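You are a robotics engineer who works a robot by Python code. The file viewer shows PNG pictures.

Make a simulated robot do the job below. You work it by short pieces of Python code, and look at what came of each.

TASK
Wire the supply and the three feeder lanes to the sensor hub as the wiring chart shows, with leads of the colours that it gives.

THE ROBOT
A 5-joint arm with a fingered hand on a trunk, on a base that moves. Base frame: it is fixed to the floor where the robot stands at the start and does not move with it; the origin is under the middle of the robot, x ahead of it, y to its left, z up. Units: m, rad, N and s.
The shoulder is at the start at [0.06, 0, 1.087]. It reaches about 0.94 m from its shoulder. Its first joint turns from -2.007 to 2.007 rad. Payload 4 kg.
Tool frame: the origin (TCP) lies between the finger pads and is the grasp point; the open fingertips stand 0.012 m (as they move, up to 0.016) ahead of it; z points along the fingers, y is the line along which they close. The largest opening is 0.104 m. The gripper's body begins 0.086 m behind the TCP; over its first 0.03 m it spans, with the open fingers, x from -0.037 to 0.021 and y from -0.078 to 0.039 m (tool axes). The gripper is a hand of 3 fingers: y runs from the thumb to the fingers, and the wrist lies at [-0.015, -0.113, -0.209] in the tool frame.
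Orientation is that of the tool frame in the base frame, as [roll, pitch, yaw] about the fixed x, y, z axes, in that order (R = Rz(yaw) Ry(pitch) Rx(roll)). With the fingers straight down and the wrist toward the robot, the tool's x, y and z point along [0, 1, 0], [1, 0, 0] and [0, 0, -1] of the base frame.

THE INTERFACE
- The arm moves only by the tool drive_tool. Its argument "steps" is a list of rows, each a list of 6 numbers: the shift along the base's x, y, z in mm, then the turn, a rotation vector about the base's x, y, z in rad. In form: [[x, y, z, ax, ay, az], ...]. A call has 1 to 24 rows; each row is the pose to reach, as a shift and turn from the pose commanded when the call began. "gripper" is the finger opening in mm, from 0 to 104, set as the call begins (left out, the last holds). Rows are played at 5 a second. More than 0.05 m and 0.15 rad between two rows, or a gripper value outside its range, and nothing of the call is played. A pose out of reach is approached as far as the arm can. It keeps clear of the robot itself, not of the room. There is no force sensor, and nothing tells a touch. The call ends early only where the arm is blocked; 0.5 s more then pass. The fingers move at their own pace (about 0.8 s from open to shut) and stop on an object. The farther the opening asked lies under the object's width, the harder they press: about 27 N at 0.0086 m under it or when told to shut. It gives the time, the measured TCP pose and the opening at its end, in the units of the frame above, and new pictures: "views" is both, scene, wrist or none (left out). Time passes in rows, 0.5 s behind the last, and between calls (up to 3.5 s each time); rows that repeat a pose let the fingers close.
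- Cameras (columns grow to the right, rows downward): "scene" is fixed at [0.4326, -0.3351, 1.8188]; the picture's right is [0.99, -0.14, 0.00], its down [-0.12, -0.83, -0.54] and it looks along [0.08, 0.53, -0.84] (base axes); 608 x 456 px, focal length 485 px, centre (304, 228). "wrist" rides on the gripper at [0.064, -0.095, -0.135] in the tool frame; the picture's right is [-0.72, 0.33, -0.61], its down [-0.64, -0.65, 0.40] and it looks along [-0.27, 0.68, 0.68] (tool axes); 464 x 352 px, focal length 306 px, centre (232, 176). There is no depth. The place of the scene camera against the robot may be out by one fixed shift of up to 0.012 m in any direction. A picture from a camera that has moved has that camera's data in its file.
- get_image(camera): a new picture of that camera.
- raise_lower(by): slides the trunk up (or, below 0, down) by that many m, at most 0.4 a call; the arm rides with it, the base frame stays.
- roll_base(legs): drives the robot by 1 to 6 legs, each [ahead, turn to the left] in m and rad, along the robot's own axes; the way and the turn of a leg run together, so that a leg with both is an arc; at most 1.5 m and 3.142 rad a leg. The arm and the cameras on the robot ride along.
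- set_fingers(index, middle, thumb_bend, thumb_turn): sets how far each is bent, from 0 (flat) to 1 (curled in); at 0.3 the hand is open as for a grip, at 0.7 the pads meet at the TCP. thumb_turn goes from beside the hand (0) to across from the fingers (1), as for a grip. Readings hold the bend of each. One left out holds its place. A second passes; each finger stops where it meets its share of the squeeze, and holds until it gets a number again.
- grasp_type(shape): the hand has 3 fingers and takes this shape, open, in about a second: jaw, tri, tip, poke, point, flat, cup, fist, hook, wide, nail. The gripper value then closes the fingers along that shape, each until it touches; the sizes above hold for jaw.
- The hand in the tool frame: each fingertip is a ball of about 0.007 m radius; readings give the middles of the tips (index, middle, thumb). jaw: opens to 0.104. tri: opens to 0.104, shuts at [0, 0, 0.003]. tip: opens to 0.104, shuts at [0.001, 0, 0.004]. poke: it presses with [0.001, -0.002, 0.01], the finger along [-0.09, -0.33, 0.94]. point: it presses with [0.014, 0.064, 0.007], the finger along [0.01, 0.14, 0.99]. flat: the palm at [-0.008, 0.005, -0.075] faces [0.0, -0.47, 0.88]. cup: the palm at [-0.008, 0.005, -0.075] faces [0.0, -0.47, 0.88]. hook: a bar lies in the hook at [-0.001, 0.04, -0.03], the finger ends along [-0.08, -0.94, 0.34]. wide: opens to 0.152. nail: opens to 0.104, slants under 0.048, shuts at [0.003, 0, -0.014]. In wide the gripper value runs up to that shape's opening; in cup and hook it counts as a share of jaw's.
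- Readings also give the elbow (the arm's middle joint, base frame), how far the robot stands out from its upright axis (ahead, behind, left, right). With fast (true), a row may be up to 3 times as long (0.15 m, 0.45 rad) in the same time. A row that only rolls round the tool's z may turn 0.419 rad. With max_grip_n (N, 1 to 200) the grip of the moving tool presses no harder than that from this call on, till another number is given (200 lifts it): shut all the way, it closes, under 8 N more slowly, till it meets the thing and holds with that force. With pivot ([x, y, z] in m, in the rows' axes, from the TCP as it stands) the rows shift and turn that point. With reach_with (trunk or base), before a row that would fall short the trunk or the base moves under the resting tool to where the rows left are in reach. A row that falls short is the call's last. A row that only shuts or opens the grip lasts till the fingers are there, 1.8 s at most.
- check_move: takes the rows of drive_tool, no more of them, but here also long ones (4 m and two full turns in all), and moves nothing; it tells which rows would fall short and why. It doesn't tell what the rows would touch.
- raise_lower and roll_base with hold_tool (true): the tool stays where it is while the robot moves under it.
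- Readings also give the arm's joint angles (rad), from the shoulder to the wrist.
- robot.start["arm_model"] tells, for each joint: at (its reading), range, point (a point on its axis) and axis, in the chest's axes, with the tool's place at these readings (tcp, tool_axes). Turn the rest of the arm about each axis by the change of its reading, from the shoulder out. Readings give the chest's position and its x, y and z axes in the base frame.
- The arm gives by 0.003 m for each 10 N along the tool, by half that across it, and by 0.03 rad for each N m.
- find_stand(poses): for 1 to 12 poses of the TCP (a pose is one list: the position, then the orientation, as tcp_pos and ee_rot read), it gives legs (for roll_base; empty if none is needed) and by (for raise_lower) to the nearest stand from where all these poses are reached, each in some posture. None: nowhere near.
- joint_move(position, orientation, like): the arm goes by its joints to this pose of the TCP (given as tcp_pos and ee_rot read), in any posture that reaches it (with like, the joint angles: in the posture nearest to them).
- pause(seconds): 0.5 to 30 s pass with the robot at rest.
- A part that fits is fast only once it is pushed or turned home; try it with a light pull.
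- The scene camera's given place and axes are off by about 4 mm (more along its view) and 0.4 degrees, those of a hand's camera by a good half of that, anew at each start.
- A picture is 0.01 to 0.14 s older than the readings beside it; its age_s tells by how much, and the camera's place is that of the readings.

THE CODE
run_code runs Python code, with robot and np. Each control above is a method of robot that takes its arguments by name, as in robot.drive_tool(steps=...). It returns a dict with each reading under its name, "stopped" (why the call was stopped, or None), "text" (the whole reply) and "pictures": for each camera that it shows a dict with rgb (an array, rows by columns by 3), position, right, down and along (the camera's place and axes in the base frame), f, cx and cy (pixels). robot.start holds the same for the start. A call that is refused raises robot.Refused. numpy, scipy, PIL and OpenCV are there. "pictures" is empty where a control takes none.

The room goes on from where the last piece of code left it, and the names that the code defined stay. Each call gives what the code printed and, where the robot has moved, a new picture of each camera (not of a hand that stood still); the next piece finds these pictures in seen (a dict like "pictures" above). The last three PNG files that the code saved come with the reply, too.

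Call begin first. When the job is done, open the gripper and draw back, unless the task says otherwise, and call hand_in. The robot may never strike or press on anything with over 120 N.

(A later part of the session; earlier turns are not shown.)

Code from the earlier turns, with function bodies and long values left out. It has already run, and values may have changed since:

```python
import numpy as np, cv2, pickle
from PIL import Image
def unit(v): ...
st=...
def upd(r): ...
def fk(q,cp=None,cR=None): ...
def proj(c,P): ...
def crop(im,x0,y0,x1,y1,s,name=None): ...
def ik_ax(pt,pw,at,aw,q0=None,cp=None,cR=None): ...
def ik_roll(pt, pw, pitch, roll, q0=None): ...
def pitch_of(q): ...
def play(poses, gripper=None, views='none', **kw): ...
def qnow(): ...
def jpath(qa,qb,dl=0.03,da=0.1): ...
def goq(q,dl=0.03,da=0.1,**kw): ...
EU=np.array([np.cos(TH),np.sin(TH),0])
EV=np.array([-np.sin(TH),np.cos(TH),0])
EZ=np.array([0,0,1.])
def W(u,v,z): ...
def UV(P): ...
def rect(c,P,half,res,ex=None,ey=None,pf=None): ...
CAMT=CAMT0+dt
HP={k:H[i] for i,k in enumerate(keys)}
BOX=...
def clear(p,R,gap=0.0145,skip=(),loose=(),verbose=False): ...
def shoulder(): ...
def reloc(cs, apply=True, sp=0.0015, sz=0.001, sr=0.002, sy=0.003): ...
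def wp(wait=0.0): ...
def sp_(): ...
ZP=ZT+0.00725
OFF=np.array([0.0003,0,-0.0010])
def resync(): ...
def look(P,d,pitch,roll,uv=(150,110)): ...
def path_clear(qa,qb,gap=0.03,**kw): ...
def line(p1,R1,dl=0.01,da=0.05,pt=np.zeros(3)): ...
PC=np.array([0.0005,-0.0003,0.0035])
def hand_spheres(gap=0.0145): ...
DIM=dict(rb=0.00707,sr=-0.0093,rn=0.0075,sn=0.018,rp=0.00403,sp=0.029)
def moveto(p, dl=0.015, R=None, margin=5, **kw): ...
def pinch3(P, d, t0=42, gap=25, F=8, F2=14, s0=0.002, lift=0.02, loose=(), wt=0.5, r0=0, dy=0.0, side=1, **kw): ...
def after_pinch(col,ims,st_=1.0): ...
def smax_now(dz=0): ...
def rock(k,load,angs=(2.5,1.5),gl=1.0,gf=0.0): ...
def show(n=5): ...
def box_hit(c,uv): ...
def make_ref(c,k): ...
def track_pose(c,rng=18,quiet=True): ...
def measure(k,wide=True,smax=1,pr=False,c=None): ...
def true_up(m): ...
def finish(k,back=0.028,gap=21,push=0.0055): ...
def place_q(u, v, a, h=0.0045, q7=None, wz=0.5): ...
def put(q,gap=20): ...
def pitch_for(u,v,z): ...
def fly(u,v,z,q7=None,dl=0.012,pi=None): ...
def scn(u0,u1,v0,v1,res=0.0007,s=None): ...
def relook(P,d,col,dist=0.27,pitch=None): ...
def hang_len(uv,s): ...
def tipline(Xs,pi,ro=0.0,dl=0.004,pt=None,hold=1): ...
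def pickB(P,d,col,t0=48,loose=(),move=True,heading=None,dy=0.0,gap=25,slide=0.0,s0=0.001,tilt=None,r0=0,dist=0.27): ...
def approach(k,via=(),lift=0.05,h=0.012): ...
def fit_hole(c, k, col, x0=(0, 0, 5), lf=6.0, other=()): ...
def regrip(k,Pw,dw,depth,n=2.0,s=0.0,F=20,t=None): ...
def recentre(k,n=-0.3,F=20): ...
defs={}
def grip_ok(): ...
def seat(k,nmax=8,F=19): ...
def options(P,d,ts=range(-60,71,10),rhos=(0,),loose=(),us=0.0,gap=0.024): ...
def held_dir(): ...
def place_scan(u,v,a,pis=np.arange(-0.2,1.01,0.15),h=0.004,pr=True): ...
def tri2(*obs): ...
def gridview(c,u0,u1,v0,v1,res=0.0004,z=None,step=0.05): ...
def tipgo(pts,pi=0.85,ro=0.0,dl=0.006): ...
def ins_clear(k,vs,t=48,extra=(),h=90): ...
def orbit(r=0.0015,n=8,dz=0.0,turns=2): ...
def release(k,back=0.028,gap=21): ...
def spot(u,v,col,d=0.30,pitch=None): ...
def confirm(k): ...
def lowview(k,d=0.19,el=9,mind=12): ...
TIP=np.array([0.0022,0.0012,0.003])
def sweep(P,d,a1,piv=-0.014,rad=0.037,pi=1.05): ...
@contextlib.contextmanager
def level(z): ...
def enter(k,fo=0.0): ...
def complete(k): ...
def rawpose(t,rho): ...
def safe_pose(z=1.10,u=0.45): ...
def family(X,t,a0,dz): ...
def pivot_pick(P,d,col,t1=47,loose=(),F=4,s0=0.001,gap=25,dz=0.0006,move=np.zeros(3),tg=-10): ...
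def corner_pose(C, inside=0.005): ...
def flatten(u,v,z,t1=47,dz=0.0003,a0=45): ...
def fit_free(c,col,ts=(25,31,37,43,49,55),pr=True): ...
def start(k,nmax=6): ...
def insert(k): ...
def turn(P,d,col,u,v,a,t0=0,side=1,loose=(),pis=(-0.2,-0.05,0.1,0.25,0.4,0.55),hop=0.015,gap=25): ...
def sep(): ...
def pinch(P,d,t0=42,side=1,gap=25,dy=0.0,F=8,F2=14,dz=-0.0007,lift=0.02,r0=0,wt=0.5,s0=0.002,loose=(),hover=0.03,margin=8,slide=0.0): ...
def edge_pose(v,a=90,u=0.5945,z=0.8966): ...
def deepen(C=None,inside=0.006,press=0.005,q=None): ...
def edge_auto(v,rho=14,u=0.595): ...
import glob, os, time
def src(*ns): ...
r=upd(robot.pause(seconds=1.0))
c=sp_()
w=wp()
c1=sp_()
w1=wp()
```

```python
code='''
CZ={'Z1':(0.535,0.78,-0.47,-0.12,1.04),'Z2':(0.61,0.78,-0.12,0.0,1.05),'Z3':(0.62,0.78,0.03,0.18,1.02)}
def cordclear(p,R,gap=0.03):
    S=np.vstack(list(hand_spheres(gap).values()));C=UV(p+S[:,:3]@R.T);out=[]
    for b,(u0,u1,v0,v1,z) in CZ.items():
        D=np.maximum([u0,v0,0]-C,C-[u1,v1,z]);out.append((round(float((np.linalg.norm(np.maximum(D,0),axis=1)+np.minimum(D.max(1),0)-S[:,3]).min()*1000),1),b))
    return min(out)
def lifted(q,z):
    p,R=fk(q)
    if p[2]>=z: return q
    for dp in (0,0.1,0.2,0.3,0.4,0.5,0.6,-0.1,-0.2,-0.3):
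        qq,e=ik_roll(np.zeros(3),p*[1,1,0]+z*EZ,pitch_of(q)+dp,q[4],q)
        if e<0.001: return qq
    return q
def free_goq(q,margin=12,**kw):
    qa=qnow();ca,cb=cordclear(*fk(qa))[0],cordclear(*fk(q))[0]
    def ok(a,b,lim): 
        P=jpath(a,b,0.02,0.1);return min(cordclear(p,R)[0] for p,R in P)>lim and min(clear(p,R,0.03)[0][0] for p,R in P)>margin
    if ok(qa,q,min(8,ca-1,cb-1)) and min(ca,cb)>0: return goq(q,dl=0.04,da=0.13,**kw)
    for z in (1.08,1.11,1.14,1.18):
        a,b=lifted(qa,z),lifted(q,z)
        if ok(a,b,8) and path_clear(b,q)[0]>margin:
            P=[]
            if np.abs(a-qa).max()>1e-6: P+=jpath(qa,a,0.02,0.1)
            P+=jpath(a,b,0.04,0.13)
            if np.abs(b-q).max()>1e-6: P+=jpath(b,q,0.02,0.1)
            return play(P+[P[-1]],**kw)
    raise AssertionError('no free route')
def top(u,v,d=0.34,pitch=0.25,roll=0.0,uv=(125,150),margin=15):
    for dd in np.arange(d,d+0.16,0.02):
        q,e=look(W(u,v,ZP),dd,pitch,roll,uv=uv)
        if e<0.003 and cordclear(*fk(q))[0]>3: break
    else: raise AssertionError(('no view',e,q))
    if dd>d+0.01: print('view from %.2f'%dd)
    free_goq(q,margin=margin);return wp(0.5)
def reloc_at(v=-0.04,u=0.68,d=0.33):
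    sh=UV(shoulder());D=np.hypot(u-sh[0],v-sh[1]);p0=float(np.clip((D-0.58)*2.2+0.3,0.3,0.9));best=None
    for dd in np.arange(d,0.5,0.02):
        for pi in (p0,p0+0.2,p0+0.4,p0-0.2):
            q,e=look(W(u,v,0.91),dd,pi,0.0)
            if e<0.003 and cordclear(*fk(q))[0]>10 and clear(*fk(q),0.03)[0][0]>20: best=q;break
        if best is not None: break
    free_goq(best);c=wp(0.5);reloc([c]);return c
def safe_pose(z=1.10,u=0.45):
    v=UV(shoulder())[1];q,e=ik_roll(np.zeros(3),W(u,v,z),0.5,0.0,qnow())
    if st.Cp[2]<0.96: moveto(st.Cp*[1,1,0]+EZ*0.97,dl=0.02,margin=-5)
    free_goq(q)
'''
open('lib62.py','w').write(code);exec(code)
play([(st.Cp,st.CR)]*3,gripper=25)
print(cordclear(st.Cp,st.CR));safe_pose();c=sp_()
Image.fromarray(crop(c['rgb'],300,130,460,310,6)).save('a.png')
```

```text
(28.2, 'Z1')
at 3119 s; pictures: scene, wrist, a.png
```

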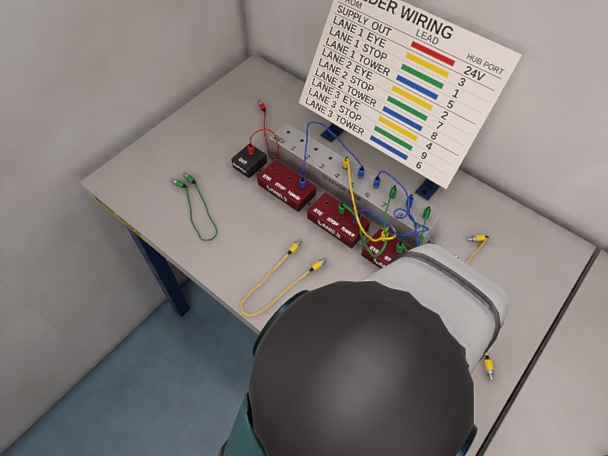

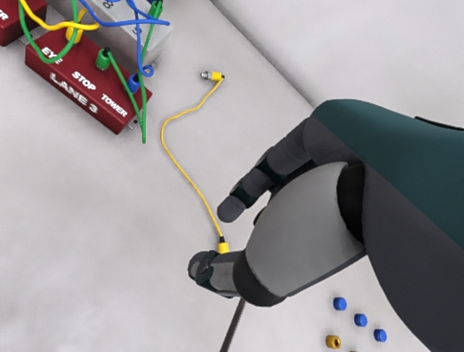

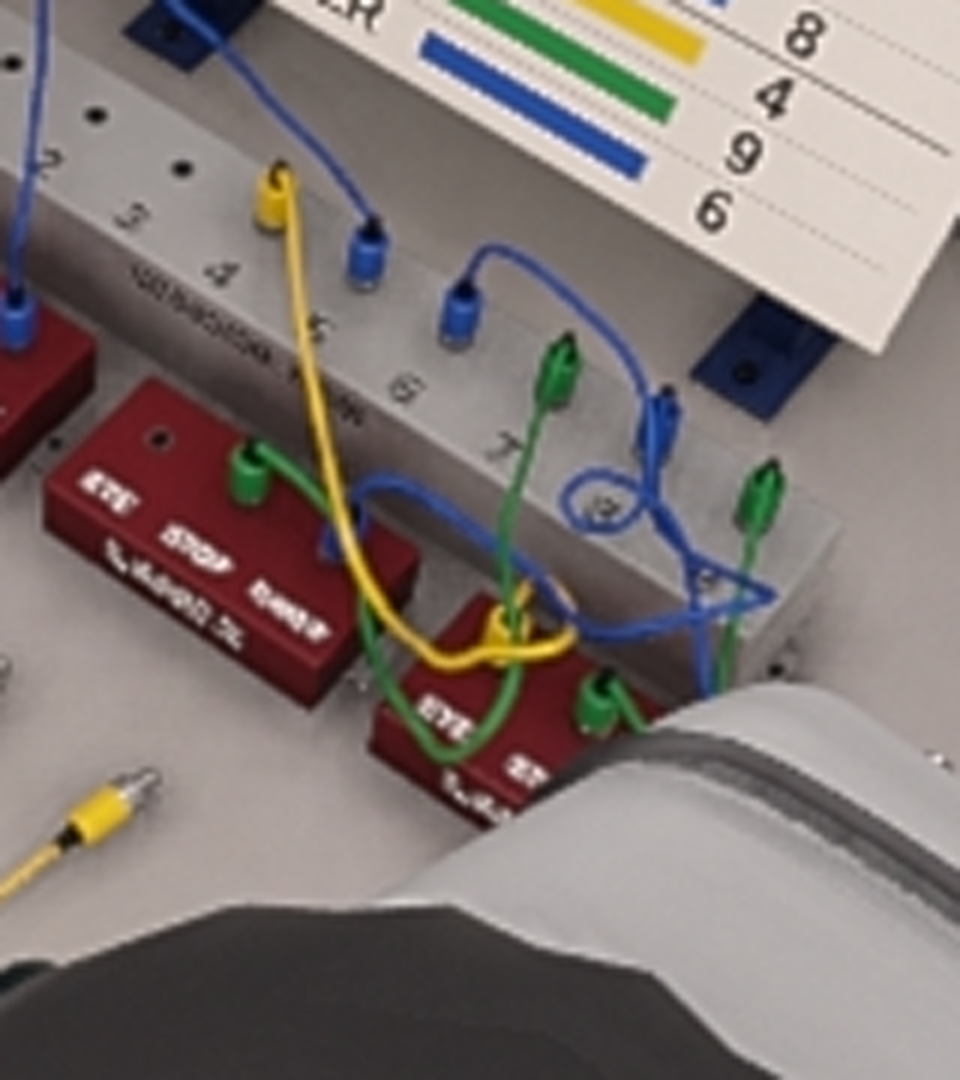

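```python
code='''
def lowviews(k,el=12,ds=(0.17,0.2,0.23,0.26,0.29,0.32),tol=7,n=4):
    out=[]
    for d in ds:
        for pi in np.arange(0.9,2.0,0.15):
            for ro in np.arange(-2.4,1.6,0.4):
                for uv in ((50,120),(50,280),(130,50),(300,50)):
                    q,e=look(HP[k]+0.01*EZ,d,pi,ro,uv=uv)
                    if e>0.001: continue
                    p,R=fk(q);C=p+R@CAMT;v=C-HP[k];E=np.degrees(np.arcsin(v[2]/np.linalg.norm(v)))
                    if not abs(E-el)<tol: continue
                    cl=clear(p,R,0.025)[0];cc=cordclear(p,R)
                    if cl[0]>14 and cc[0]>0: out.append((d,abs(E-el),E,q,cl,cc,UV(C),uv))
        if len(out)>=n: break
    out.sort(key=lambda o:o[:2])
    for o in out[:n]: print('d %.2f el %.1f'%(o[0],o[2]),np.round(o[3],2),o[4],o[5],np.round(o[6],3),o[7])
    return out
'''
open('lib63.py','w').write(code);exec(code)
t=time.time();L1=lowviews('2T',el=16);L2=lowviews('H8',el=14);print(time.time()-t)
print(defs.get('sideview'))
```

```text
d 0.26 el 17.6 [ 0.61  1.08  1.97 -0.96 -2.  ] (59.7, 'fing', 'table') (3.5, 'Z1') [ 0.393 -0.311  0.976] (50, 280)
d 0.26 el 19.7 [ 0.63  1.1   1.98 -0.84 -2.4 ] (25.9, 'fing', 'table') (13.3, 'Z1') [ 0.404 -0.334  0.986] (50, 280)
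d 0.26 el 19.9 [ 0.64  1.16  2.01 -1.38 -2.4 ] (74.0, 'palm', 'table') (5.5, 'Z1') [ 0.405 -0.336  0.987] (50, 120)
d 0.26 el 11.7 [ 0.64  1.29  1.95 -1.6  -2.4 ] (53.6, 'palm', 'table') (14.1, 'Z1') [ 0.398 -0.341  0.95 ] (50, 120)
d 0.26 el 19.6 [ 0.91  1.01  1.92 -1.28 -1.6 ] (113.2, 'tips', 'chart') (3.0, 'Z1') [ 0.49  -0.38   1.014] (50, 120)
d 0.26 el 20.6 [ 0.99  0.98  1.92 -1.26 -1.2 ] (98.5, 'tips', 'chart') (8.3, 'Z1') [ 0.493 -0.385  1.018] (50, 120)
d 0.29 el 18.2 [ 1.03  0.98  2.   -1.34 -1.6 ] (117.1, 'tips', 'chart') (6.4, 'Z1') [ 0.48  -0.44   1.017] (130, 50)
d 0.29 el 19.4 [ 0.91  0.96  2.03 -1.35 -1.6 ] (128.2, 'fing', 'plug3E') (12.0, 'Z1') [ 0.463 -0.388  1.023] (50, 120)
58.30128526687622
None
at 3119 s; pictures: none, as the robot has not moved
```

```python
code='''
def seatview(c,ks,dep=0.011):
    ims=[]
    for k in ks:
        uv=proj(c,HP[k]+0.01*EZ)
        if not(5<uv[0]<459 and 5<uv[1]<347): continue
        f=unit(HP[k]-c['position']);ex=unit(np.cross(f,EZ));ey=np.cross(f,ex)
        im=rect(c,HP[k]+0.014*EZ,(0.016,0.028),0.00018,ex,ey).copy()
        cv2.putText(im,k,(3,18),0,0.6,(255,0,255),2)
        def pp(X):
            v=X-c['position'];O=HP[k]+0.014*EZ;Y=c['position']+v*((O-c['position'])@f)/(v@f)-O
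            return int(round(Y@ex/0.00018+im.shape[1]//2)),int(round(Y@ey/0.00018+im.shape[0]//2))
        for z,r in ((0.0,0.0075),(0.0273,0.0071)):
            for a in np.arange(0,6.28,0.3):
                cv2.circle(im,pp(HP[k]+z*EZ+r*(np.cos(a)*EU+np.sin(a)*EV)),1,(255,0,255),-1)
        ims.append(im)
    return np.hstack(ims)
'''
open('lib64.py','w').write(code);exec(code)
free_goq(L1[1][3]);cA=wp(0.6)
free_goq(L2[0][3]);cB=wp(0.6)
a=seatview(cA,['2S','2T','3E','3S','H4','H5','H6','H7','H8']);b=seatview(cB,['2S','2T','3E','H4','H5','H6','H7','H8','H9'])
Wd=max(a.shape[1],b.shape[1]);pad=lambda x:np.pad(x,((0,0),(0,Wd-x.shape[1]),(0,0)))
Image.fromarray(np.vstack([pad(a),pad(b)])).save('a.png')
Image.fromarray(cv2.resize(np.hstack([cA['rgb'],cB['rgb']]),None,fx=2,fy=2,interpolation=cv2.INTER_CUBIC)).save('b.png')
```

```text
at 3132 s; pictures: scene, wrist, a.png, b.png
```

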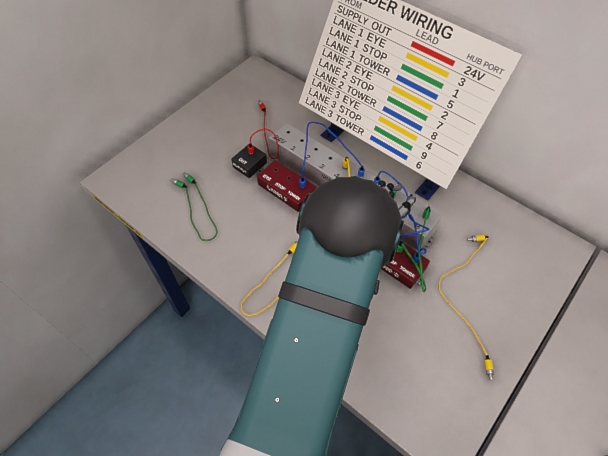

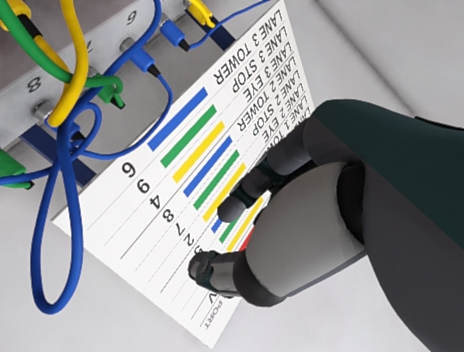

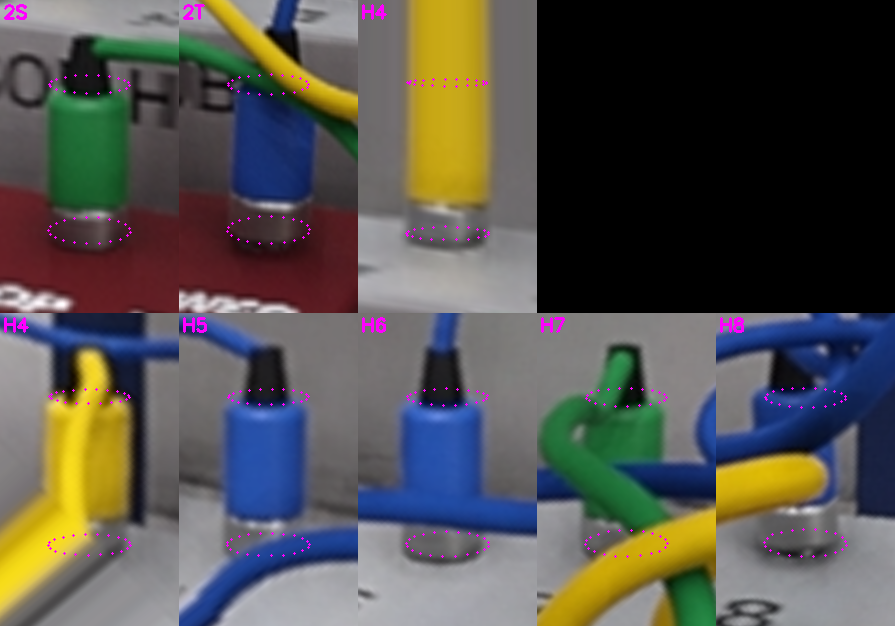

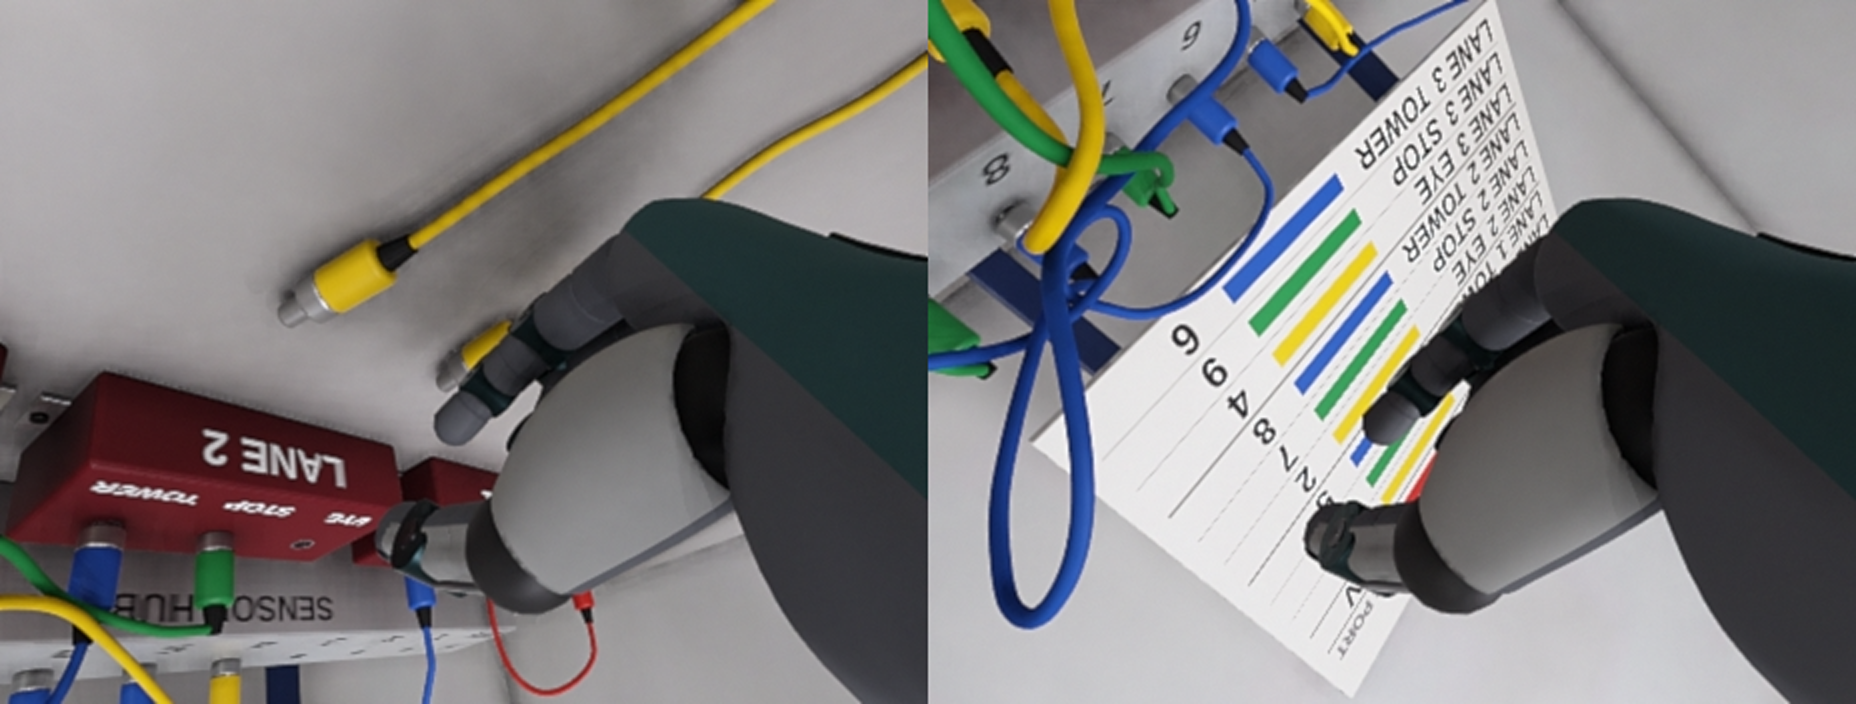

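```python
CZ['Z1']=(0.535,0.78,-0.47,-0.12,1.04);CZ['Z4']=(0.58,0.75,-0.43,-0.33,1.08)
for o in L1[:4]+L2[:4]: print('%.2f'%pitch_of(o[3]),np.round(o[3][4],2),o[7],o[0])
code='''
def lowq(k,fam,ds=np.arange(0.2,0.36,0.02)):
    pi,ro,uv=fam
    for d in ds:
        q,e=look(HP[k]+0.01*EZ,d,pi,ro,uv=uv)
        if e>0.001: continue
        p,R=fk(q);C=p+R@CAMT;v=C-HP[k];E=np.degrees(np.arcsin(v[2]/np.linalg.norm(v)));cl=clear(p,R,0.025)[0];cc=cordclear(p,R)
        if cl[0]>14 and cc[0]>0: print(k,'d %.2f el %.1f'%(d,E),np.round(q,2),cl,cc,np.round(UV(C),3));return q
    print(k,'none')
'''
open('lib65.py','w').write(code);exec(code)
FAM=[(0.9,-2.4,(50,280)),(1.35,-2.4,(50,120)),(1.5,-2.4,(50,120)),(1.05,-2.0,(50,280)),(1.2,-2.4,(50,200))]
Q={}
for k in ('3S','H8','2T'):
    for i,f in enumerate(FAM): Q[k,i]=lowq(k,f)
```

```text
1.05 -2.0 (50, 280) 0.26
0.90 -2.4 (50, 280) 0.26
1.35 -2.4 (50, 120) 0.26
1.50 -2.4 (50, 120) 0.26
1.50 -1.6 (50, 120) 0.26
1.50 -1.2 (50, 120) 0.26
1.50 -1.6 (130, 50) 0.29
1.50 -1.6 (50, 120) 0.29
3S d 0.26 el 19.7 [ 0.79  1.09  2.09 -0.94 -2.4 ] (25.9, 'fing', 'table') (7.8, 'Z1') [ 0.393 -0.414  0.986]
3S d 0.28 el 19.8 [ 0.78  1.14  2.19 -1.53 -2.4 ] (80.1, 'palm', 'table') (14.2, 'Z1') [ 0.376 -0.422  0.993]
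3S d 0.26 el 11.6 [ 0.79  1.3   2.05 -1.71 -2.4 ] (53.5, 'palm', 'table') (4.6, 'Z1') [ 0.385 -0.42   0.95 ]
3S d 0.28 el 17.4 [ 0.76  1.04  2.15 -1.1  -2.  ] (65.1, 'fing', 'table') (16.4, 'Z1') [ 0.367 -0.395  0.982]
3S d 0.26 el 15.5 [ 0.79  1.19  2.09 -1.33 -2.4 ] (39.0, 'palm', 'table') (3.7, 'Z1') [ 0.388 -0.417  0.967]
H8 none
H8 none
H8 none
H8 none
H8 none
2T d 0.26 el 19.7 [ 0.63  1.1   1.97 -0.83 -2.4 ] (25.8, 'fing', 'table') (13.3, 'Z1') [ 0.404 -0.334  0.986]
2T d 0.26 el 19.9 [ 0.64  1.16  2.01 -1.37 -2.4 ] (73.9, 'palm', 'table') (5.6, 'Z1') [ 0.405 -0.336  0.986]
2T d 0.26 el 11.6 [ 0.64  1.29  1.94 -1.6  -2.4 ] (53.4, 'palm', 'table') (14.2, 'Z1') [ 0.398 -0.341  0.95 ]
2T d 0.26 el 17.6 [ 0.61  1.08  1.96 -0.95 -2.  ] (59.6, 'fing', 'table') (3.6, 'Z1') [ 0.393 -0.311  0.976]
2T d 0.26 el 15.5 [ 0.63  1.19  1.98 -1.22 -2.4 ] (38.8, 'palm', 'table') (12.3, 'Z1') [ 0.4   -0.337  0.967]
at 3132 s; pictures: none, as the robot has not moved
```

```python
print(UV(st.Cp),cordclear(st.Cp,st.CR))
moveto(st.Cp-0.04*EU+0.02*EZ,dl=0.01);print(cordclear(st.Cp,st.CR))
free_goq(Q['3S',2]);cA=wp(0.6)
free_goq(Q['2T',2]);cB=wp(0.6)
a=seatview(cA,['2S','2T','3E','3S','3T','H6','H7','H8','H9']);b=seatview(cB,['2S','2T','3E','H4','H5','H6','H7','H8','H9'])
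Wd=max(a.shape[1],b.shape[1]);pad=lambda x:np.pad(x,((0,0),(0,Wd-x.shape[1]),(0,0)))
Image.fromarray(np.vstack([pad(a),pad(b)])).save('a.png')
Image.fromarray(cv2.resize(np.hstack([cA['rgb'][::-1,::-1],cB['rgb'][::-1,::-1]]),None,fx=2,fy=2,interpolation=cv2.INTER_CUBIC)).save('b.png')
```

```text
[ 0.6465 -0.3281  1.0659] (-24.7, 'Z4')
(-2.8, 'Z4')
at 3140 s; pictures: scene, wrist, a.png, b.png
```

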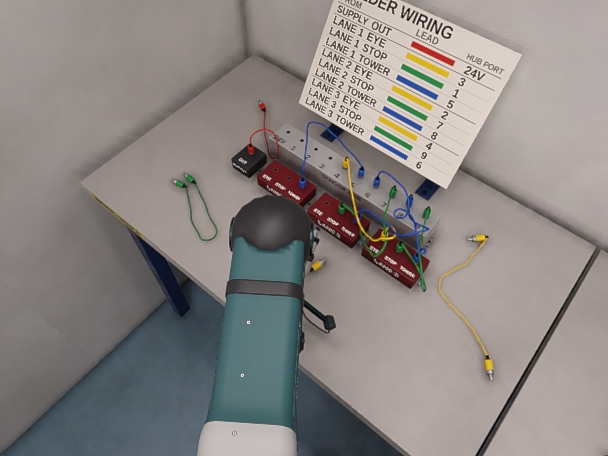

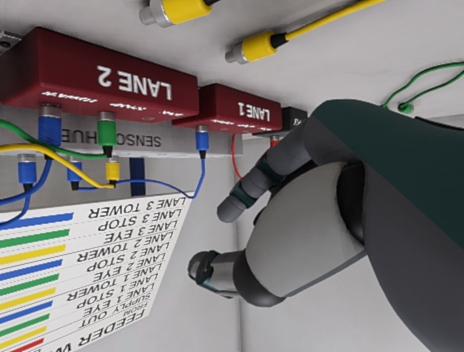

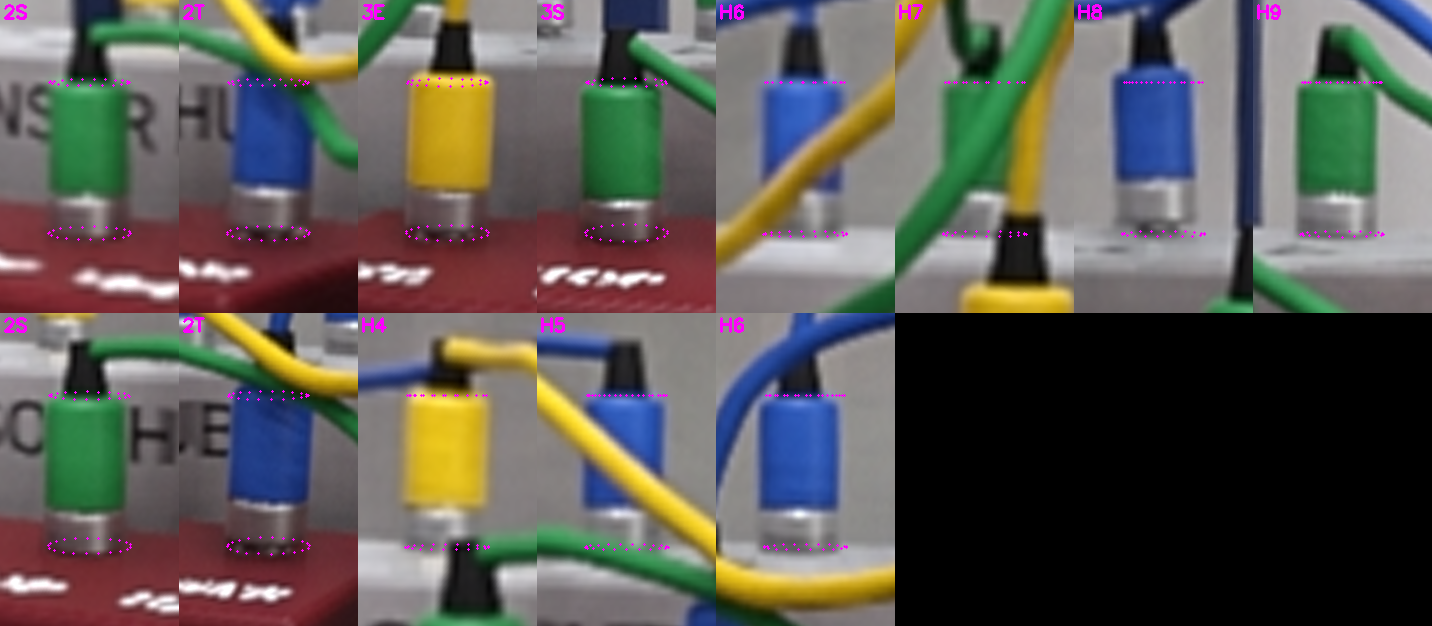

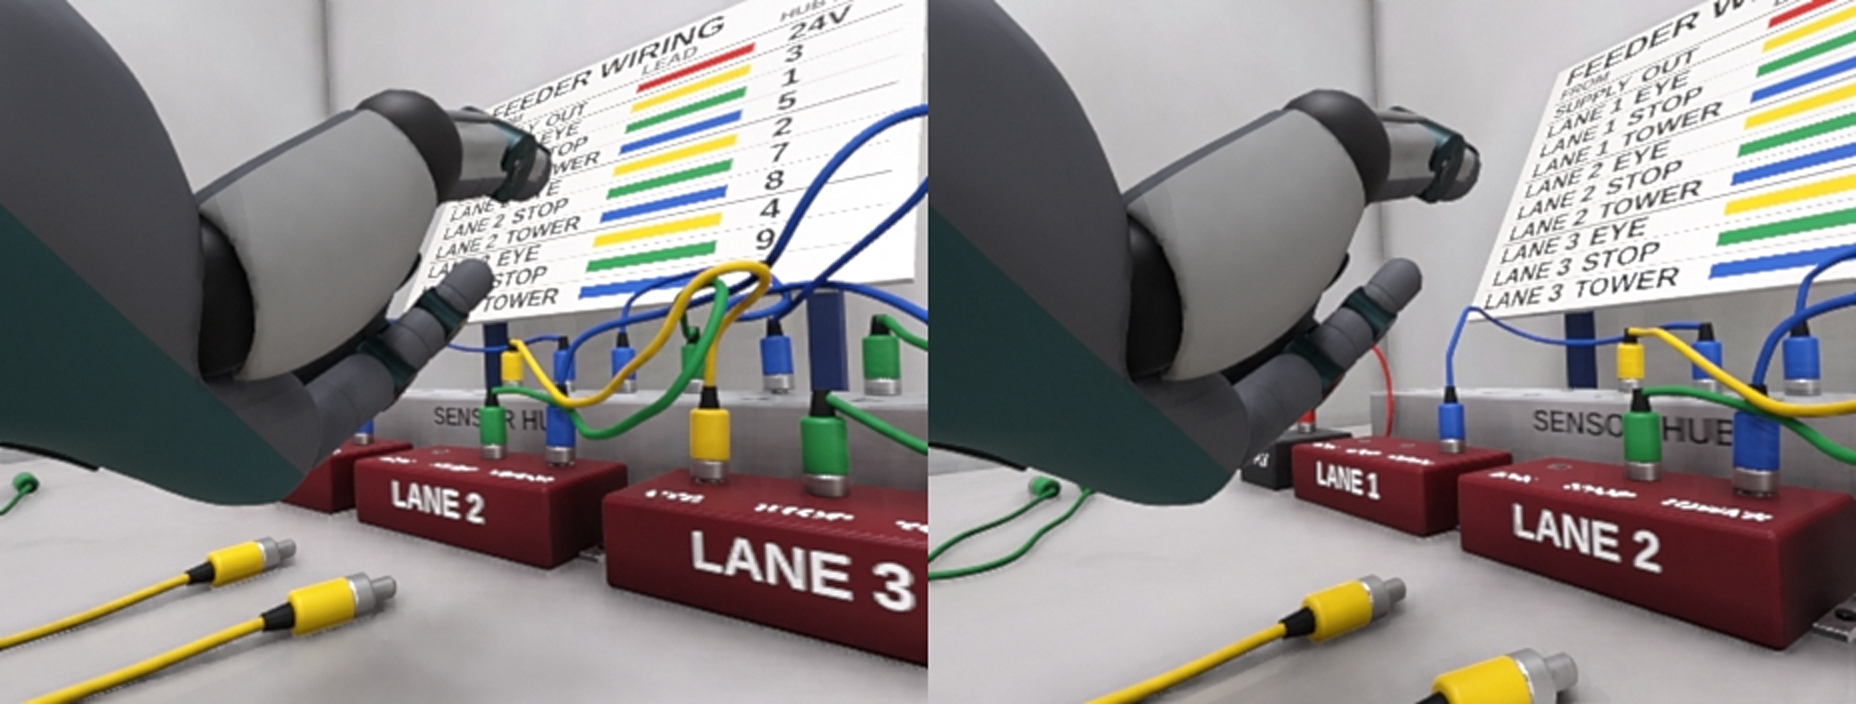

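```python
src('cone','regrip','ik_ax','hp5','ndir')
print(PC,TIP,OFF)
c=reloc_at(-0.08)
def top_q(k,h,lean=0.0):
    # pinch centre on the plug's axis, h over the port; hand leaned back by lean (deg)
    a=np.radians(lean);dh=np.array([0,np.sin(-a),np.cos(a)]);T=HP[k]+h*EZ;w=st.cR.T@(T-shoulder())
    q,e=ik_ax(PC,T,dh,-EZ,np.array([-np.arctan2(w[1],w[0]),1.0,1.5,-0.1,0.0]));assert e<1e-4,e;return q,dh
for k in ('3E','2T','H8'):
    for lean in (0,8,15):
        try:
            q,dh=top_q(k,0.022,lean);p,R=fk(q);print(k,lean,np.round(q,2),'pitch %.2f'%pitch_of(q),clear(p,R,0.025,skip=(k,))[:3])
        except AssertionError as e: print(k,lean,'no')
```

```text
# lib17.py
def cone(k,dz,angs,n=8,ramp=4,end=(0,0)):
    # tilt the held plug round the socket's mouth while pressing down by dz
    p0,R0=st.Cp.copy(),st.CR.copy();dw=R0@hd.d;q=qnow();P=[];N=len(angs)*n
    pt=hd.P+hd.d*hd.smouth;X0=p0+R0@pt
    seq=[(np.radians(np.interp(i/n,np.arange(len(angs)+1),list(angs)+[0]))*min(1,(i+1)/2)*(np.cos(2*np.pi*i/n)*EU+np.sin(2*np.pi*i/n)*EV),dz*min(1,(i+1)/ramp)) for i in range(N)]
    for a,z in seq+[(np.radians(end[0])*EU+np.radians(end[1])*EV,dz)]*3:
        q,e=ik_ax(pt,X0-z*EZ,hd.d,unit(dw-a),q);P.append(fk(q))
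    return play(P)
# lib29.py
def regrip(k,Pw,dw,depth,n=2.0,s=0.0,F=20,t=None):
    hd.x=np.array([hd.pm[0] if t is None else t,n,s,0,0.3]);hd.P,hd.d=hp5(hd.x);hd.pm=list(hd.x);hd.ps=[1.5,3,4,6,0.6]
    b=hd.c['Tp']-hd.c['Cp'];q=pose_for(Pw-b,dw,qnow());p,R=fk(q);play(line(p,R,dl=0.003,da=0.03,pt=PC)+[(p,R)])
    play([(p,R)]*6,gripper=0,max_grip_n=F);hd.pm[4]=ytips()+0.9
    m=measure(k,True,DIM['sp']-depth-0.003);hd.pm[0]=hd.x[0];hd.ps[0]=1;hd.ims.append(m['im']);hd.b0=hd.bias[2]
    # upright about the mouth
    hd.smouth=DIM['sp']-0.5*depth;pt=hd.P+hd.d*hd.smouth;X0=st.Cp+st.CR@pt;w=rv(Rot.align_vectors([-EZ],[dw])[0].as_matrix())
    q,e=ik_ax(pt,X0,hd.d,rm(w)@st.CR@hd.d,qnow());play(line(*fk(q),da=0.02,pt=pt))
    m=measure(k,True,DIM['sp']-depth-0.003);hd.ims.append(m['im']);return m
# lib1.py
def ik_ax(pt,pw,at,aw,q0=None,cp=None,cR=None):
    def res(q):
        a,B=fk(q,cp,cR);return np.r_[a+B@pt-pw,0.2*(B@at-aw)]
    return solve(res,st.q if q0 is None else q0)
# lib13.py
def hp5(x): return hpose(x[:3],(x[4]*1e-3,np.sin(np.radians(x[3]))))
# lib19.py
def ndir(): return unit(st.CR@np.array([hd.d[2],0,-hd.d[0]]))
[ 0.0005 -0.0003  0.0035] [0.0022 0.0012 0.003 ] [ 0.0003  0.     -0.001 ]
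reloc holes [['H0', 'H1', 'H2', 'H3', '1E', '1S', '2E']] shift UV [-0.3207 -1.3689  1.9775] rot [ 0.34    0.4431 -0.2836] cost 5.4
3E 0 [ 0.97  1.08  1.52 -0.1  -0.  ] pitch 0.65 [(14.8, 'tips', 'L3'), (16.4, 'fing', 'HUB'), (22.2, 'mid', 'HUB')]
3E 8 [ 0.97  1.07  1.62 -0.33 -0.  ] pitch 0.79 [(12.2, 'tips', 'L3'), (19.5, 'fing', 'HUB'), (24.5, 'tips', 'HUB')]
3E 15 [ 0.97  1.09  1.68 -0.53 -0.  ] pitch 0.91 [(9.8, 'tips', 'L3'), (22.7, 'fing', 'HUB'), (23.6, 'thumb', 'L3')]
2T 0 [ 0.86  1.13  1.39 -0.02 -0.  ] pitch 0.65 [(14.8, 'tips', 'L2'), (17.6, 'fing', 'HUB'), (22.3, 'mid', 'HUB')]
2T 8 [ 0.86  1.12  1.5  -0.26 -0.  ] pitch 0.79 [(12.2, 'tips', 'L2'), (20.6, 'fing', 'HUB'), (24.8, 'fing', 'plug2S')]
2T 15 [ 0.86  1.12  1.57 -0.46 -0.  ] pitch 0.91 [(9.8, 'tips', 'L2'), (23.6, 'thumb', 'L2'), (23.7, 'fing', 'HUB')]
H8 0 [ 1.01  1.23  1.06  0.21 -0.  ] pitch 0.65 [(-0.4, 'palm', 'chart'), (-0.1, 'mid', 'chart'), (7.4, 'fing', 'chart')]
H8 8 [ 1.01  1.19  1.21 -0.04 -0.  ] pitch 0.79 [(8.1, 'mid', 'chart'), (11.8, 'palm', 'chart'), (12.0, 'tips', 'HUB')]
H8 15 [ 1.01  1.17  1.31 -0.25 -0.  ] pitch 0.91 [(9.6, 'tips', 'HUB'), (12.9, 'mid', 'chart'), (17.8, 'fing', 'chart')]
at 3148 s; pictures: scene, wrist
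```

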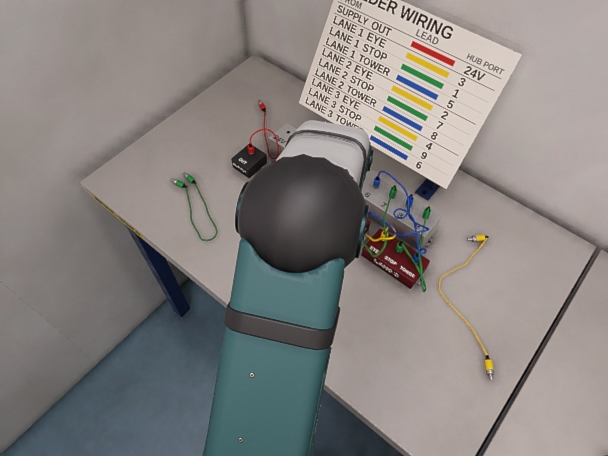

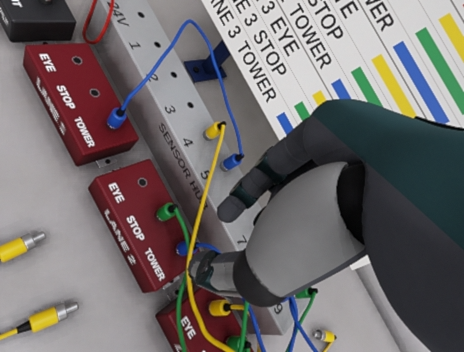

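```python
code='''
def top_q(k,h,lean=0.0,off=np.zeros(3)):
    a=np.radians(lean);dh=np.array([0,np.sin(-a),np.cos(a)]);T=HP[k]+h*EZ+off;w=st.cR.T@(T-shoulder())
    q,e=ik_ax(PC,T,dh,-EZ,np.array([-np.arctan2(w[1],w[0]),1.0,1.5,-0.1,0.0]));assert e<1e-4,e;return q,dh
def top_to(k,h,lean=0.0,off=np.zeros(3),dl=0.005,**kw):
    q,dh=top_q(k,h,lean,off);P=line(*fk(q),dl=dl,pt=PC);play(P+[P[-1]]*2,**kw);print('h %.3f'%h,'err',np.round(st.err[:3],1),'sep %.1f'%sep(),np.round(st.tips[[0,2],1]*1e3,1))
def mark(c,k,up=0.0,s=3):
    im=cv2.resize(c['rgb'],None,fx=s,fy=s,interpolation=cv2.INTER_CUBIC)
    for z,r in ((0.0,0.0075),(0.0273,0.0071),(0.037,0.003)):
        for a in np.arange(0,6.28,0.25):
            u=proj(c,HP[k]+(z+up)*EZ+r*(np.cos(a)*EU+np.sin(a)*EV))*s;cv2.circle(im,(int(u[0]),int(u[1])),1,(255,0,255),-1)
    return im
'''
open('lib66.py','w').write(code);exec(code)
q,dh=top_q('3E',0.20);free_goq(q,gripper=28);top_to('3E',0.11,dl=0.01);c=wp(0.4)
Image.fromarray(mark(c,'3E',0.0018)).save('a.png')
```

```text
h 0.110 err [-1.3  0.2 -2. ] sep 43.3 [ 21.3 -22. ]
Traceback (most recent call last):
  File "code286", line 15, in <module>
    q,dh=top_q('3E',0.20);free_goq(q,gripper=28);top_to('3E',0.11,dl=0.01);c=wp(0.4)
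                                                                             ~~^^^^^
Refused: 0.4 is not a number from 0.5 to 30
at 3152 s; pictures: scene, wrist
```

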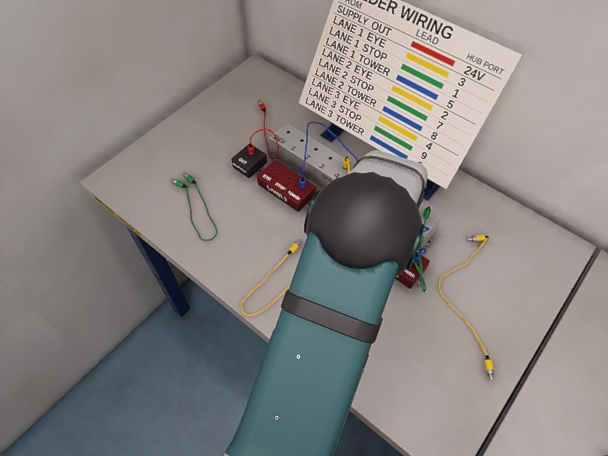

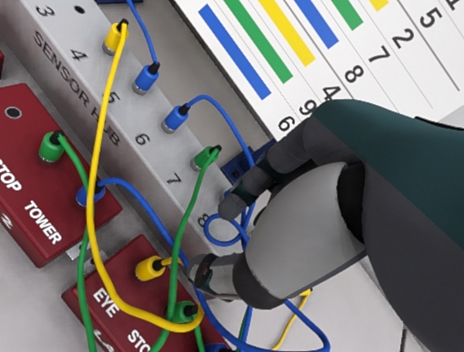

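```python
c=wp(0.5);im=mark(c,'3E',0.0018);im2=mark(c,'2S');im3=mark(c,'2T',0.0016)
Image.fromarray(np.minimum(np.minimum(im,im2),im3)[200:1056,0:900]).save('a.png')
```

```text
at 3152 s; pictures: scene, wrist, a.png
```

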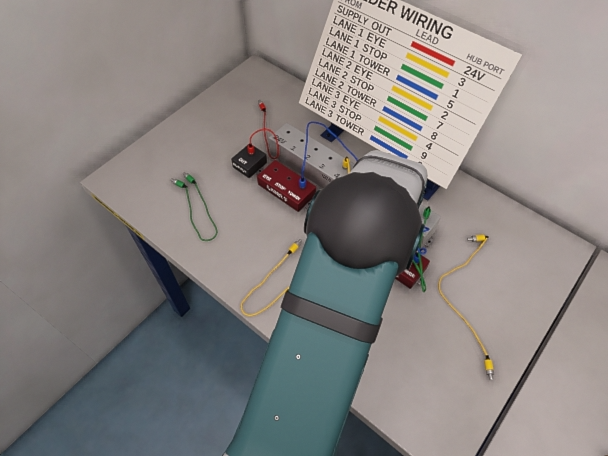

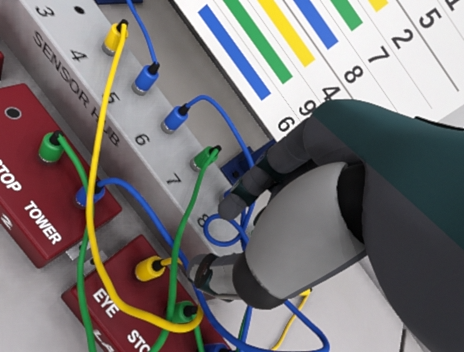

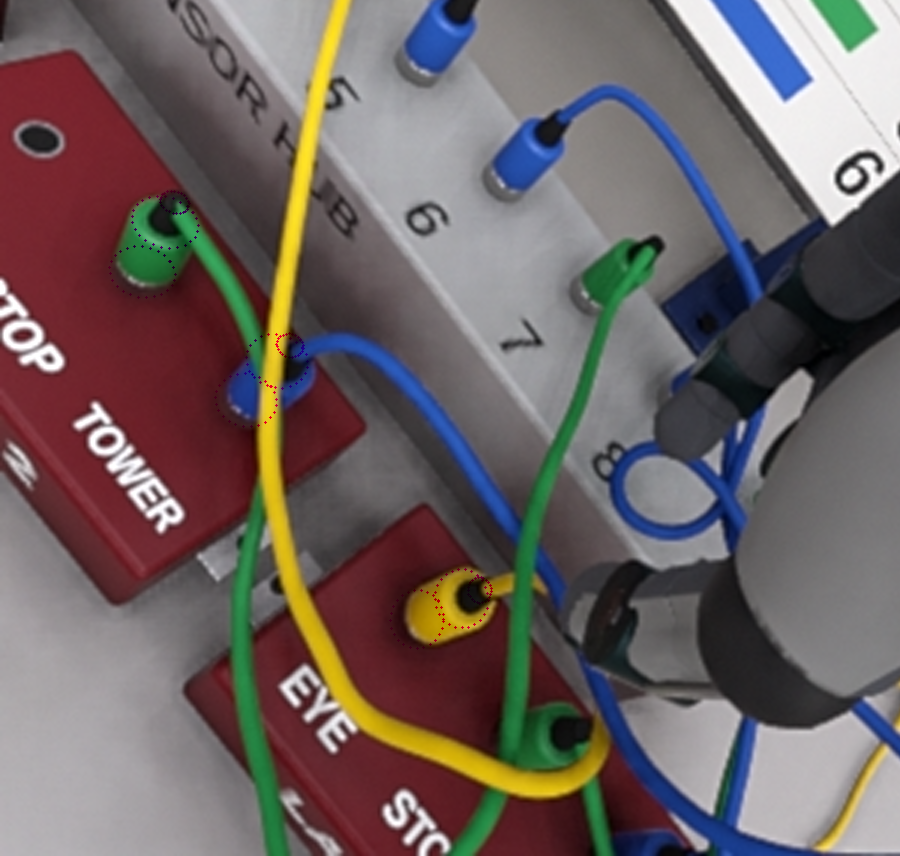

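```python
reloc([c]);ims=[]
for h in (0.075,0.048):
    top_to('3E',h,dl=0.005);c=wp();ims.append(mark(c,'3E',0.0018,2)[200:704,100:750])
Image.fromarray(np.hstack(ims)).save('a.png')
```

```text
reloc holes [['H3', '2E']] shift UV [-0.3071 -0.0695  0.1535] rot [ 0.1419  0.1916 -0.8345] cost 0.1
h 0.075 err [-0.7  1.5 -1.1] sep 43.3 [ 21.3 -22. ]
h 0.048 err [ 0.3  1.2 -1.3] sep 43.3 [ 21.3 -22. ]
at 3156 s; pictures: scene, wrist, a.png
```

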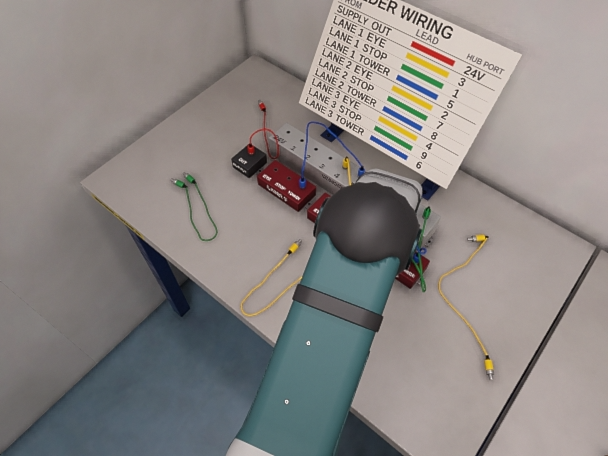

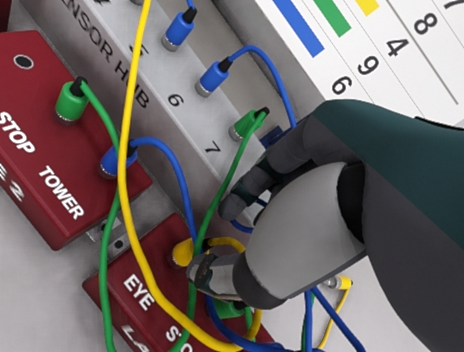

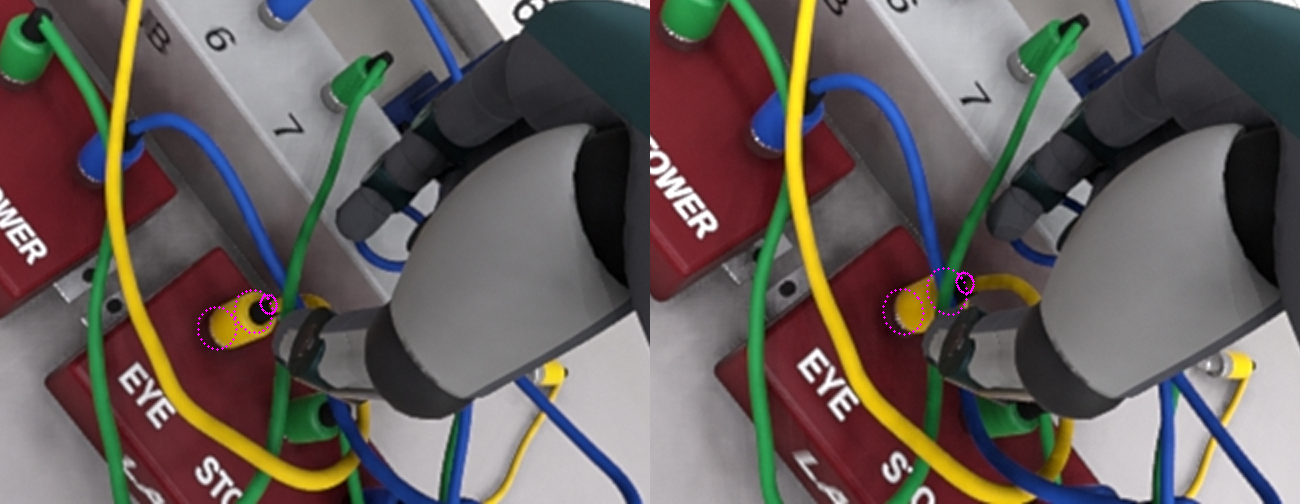

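```python
ims=[]
for h in (0.033,0.020):
    top_to('3E',h,dl=0.004);c=wp();ims.append(mark(c,'3E',0.0018,4)[700:1300,500:1200])
Image.fromarray(np.hstack(ims)).save('a.png')
```

```text
h 0.033 err [ 0.8  1.  -1.6] sep 43.3 [ 21.3 -22. ]
h 0.020 err [-0.6  1.2 -2. ] sep 44.3 [ 21.3 -23. ]
at 3159 s; pictures: scene, wrist, a.png
```

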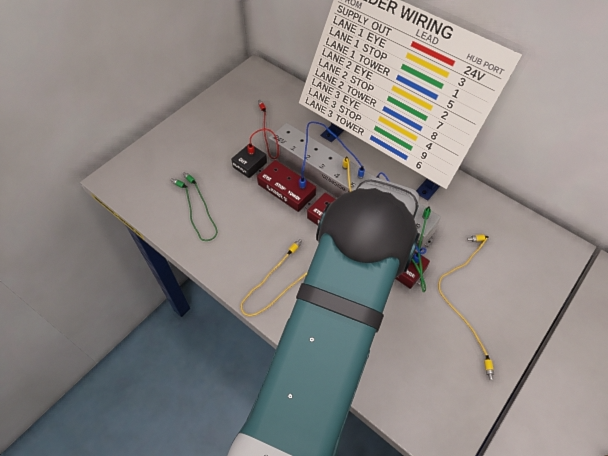

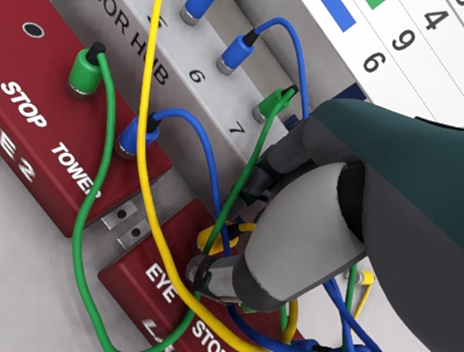

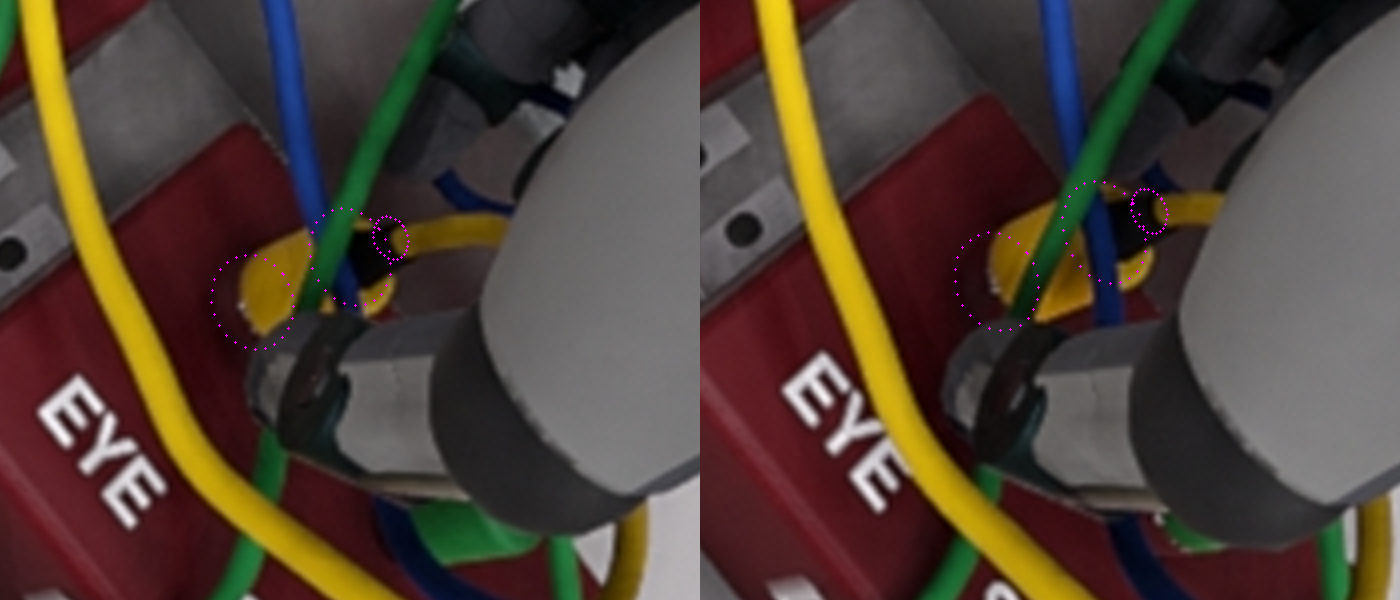

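```python
play([(st.Cp,st.CR)]*8,gripper=0,max_grip_n=8);print(sep(),st.tips,st.err);c=wp()
Image.fromarray(mark(c,'3E',0.0018,4)[600:1408,300:1300]).save('a.png')
```

```text
26.000000000000004 [[ 0.0007  0.0125  0.0033]
 [-0.0084 -0.002  -0.0529]
 [ 0.0021 -0.0135  0.0033]] [-0.9867  0.9371 -0.3131  0.5086 -0.3041  0.4723]
at 3161 s; pictures: scene, wrist, a.png
```

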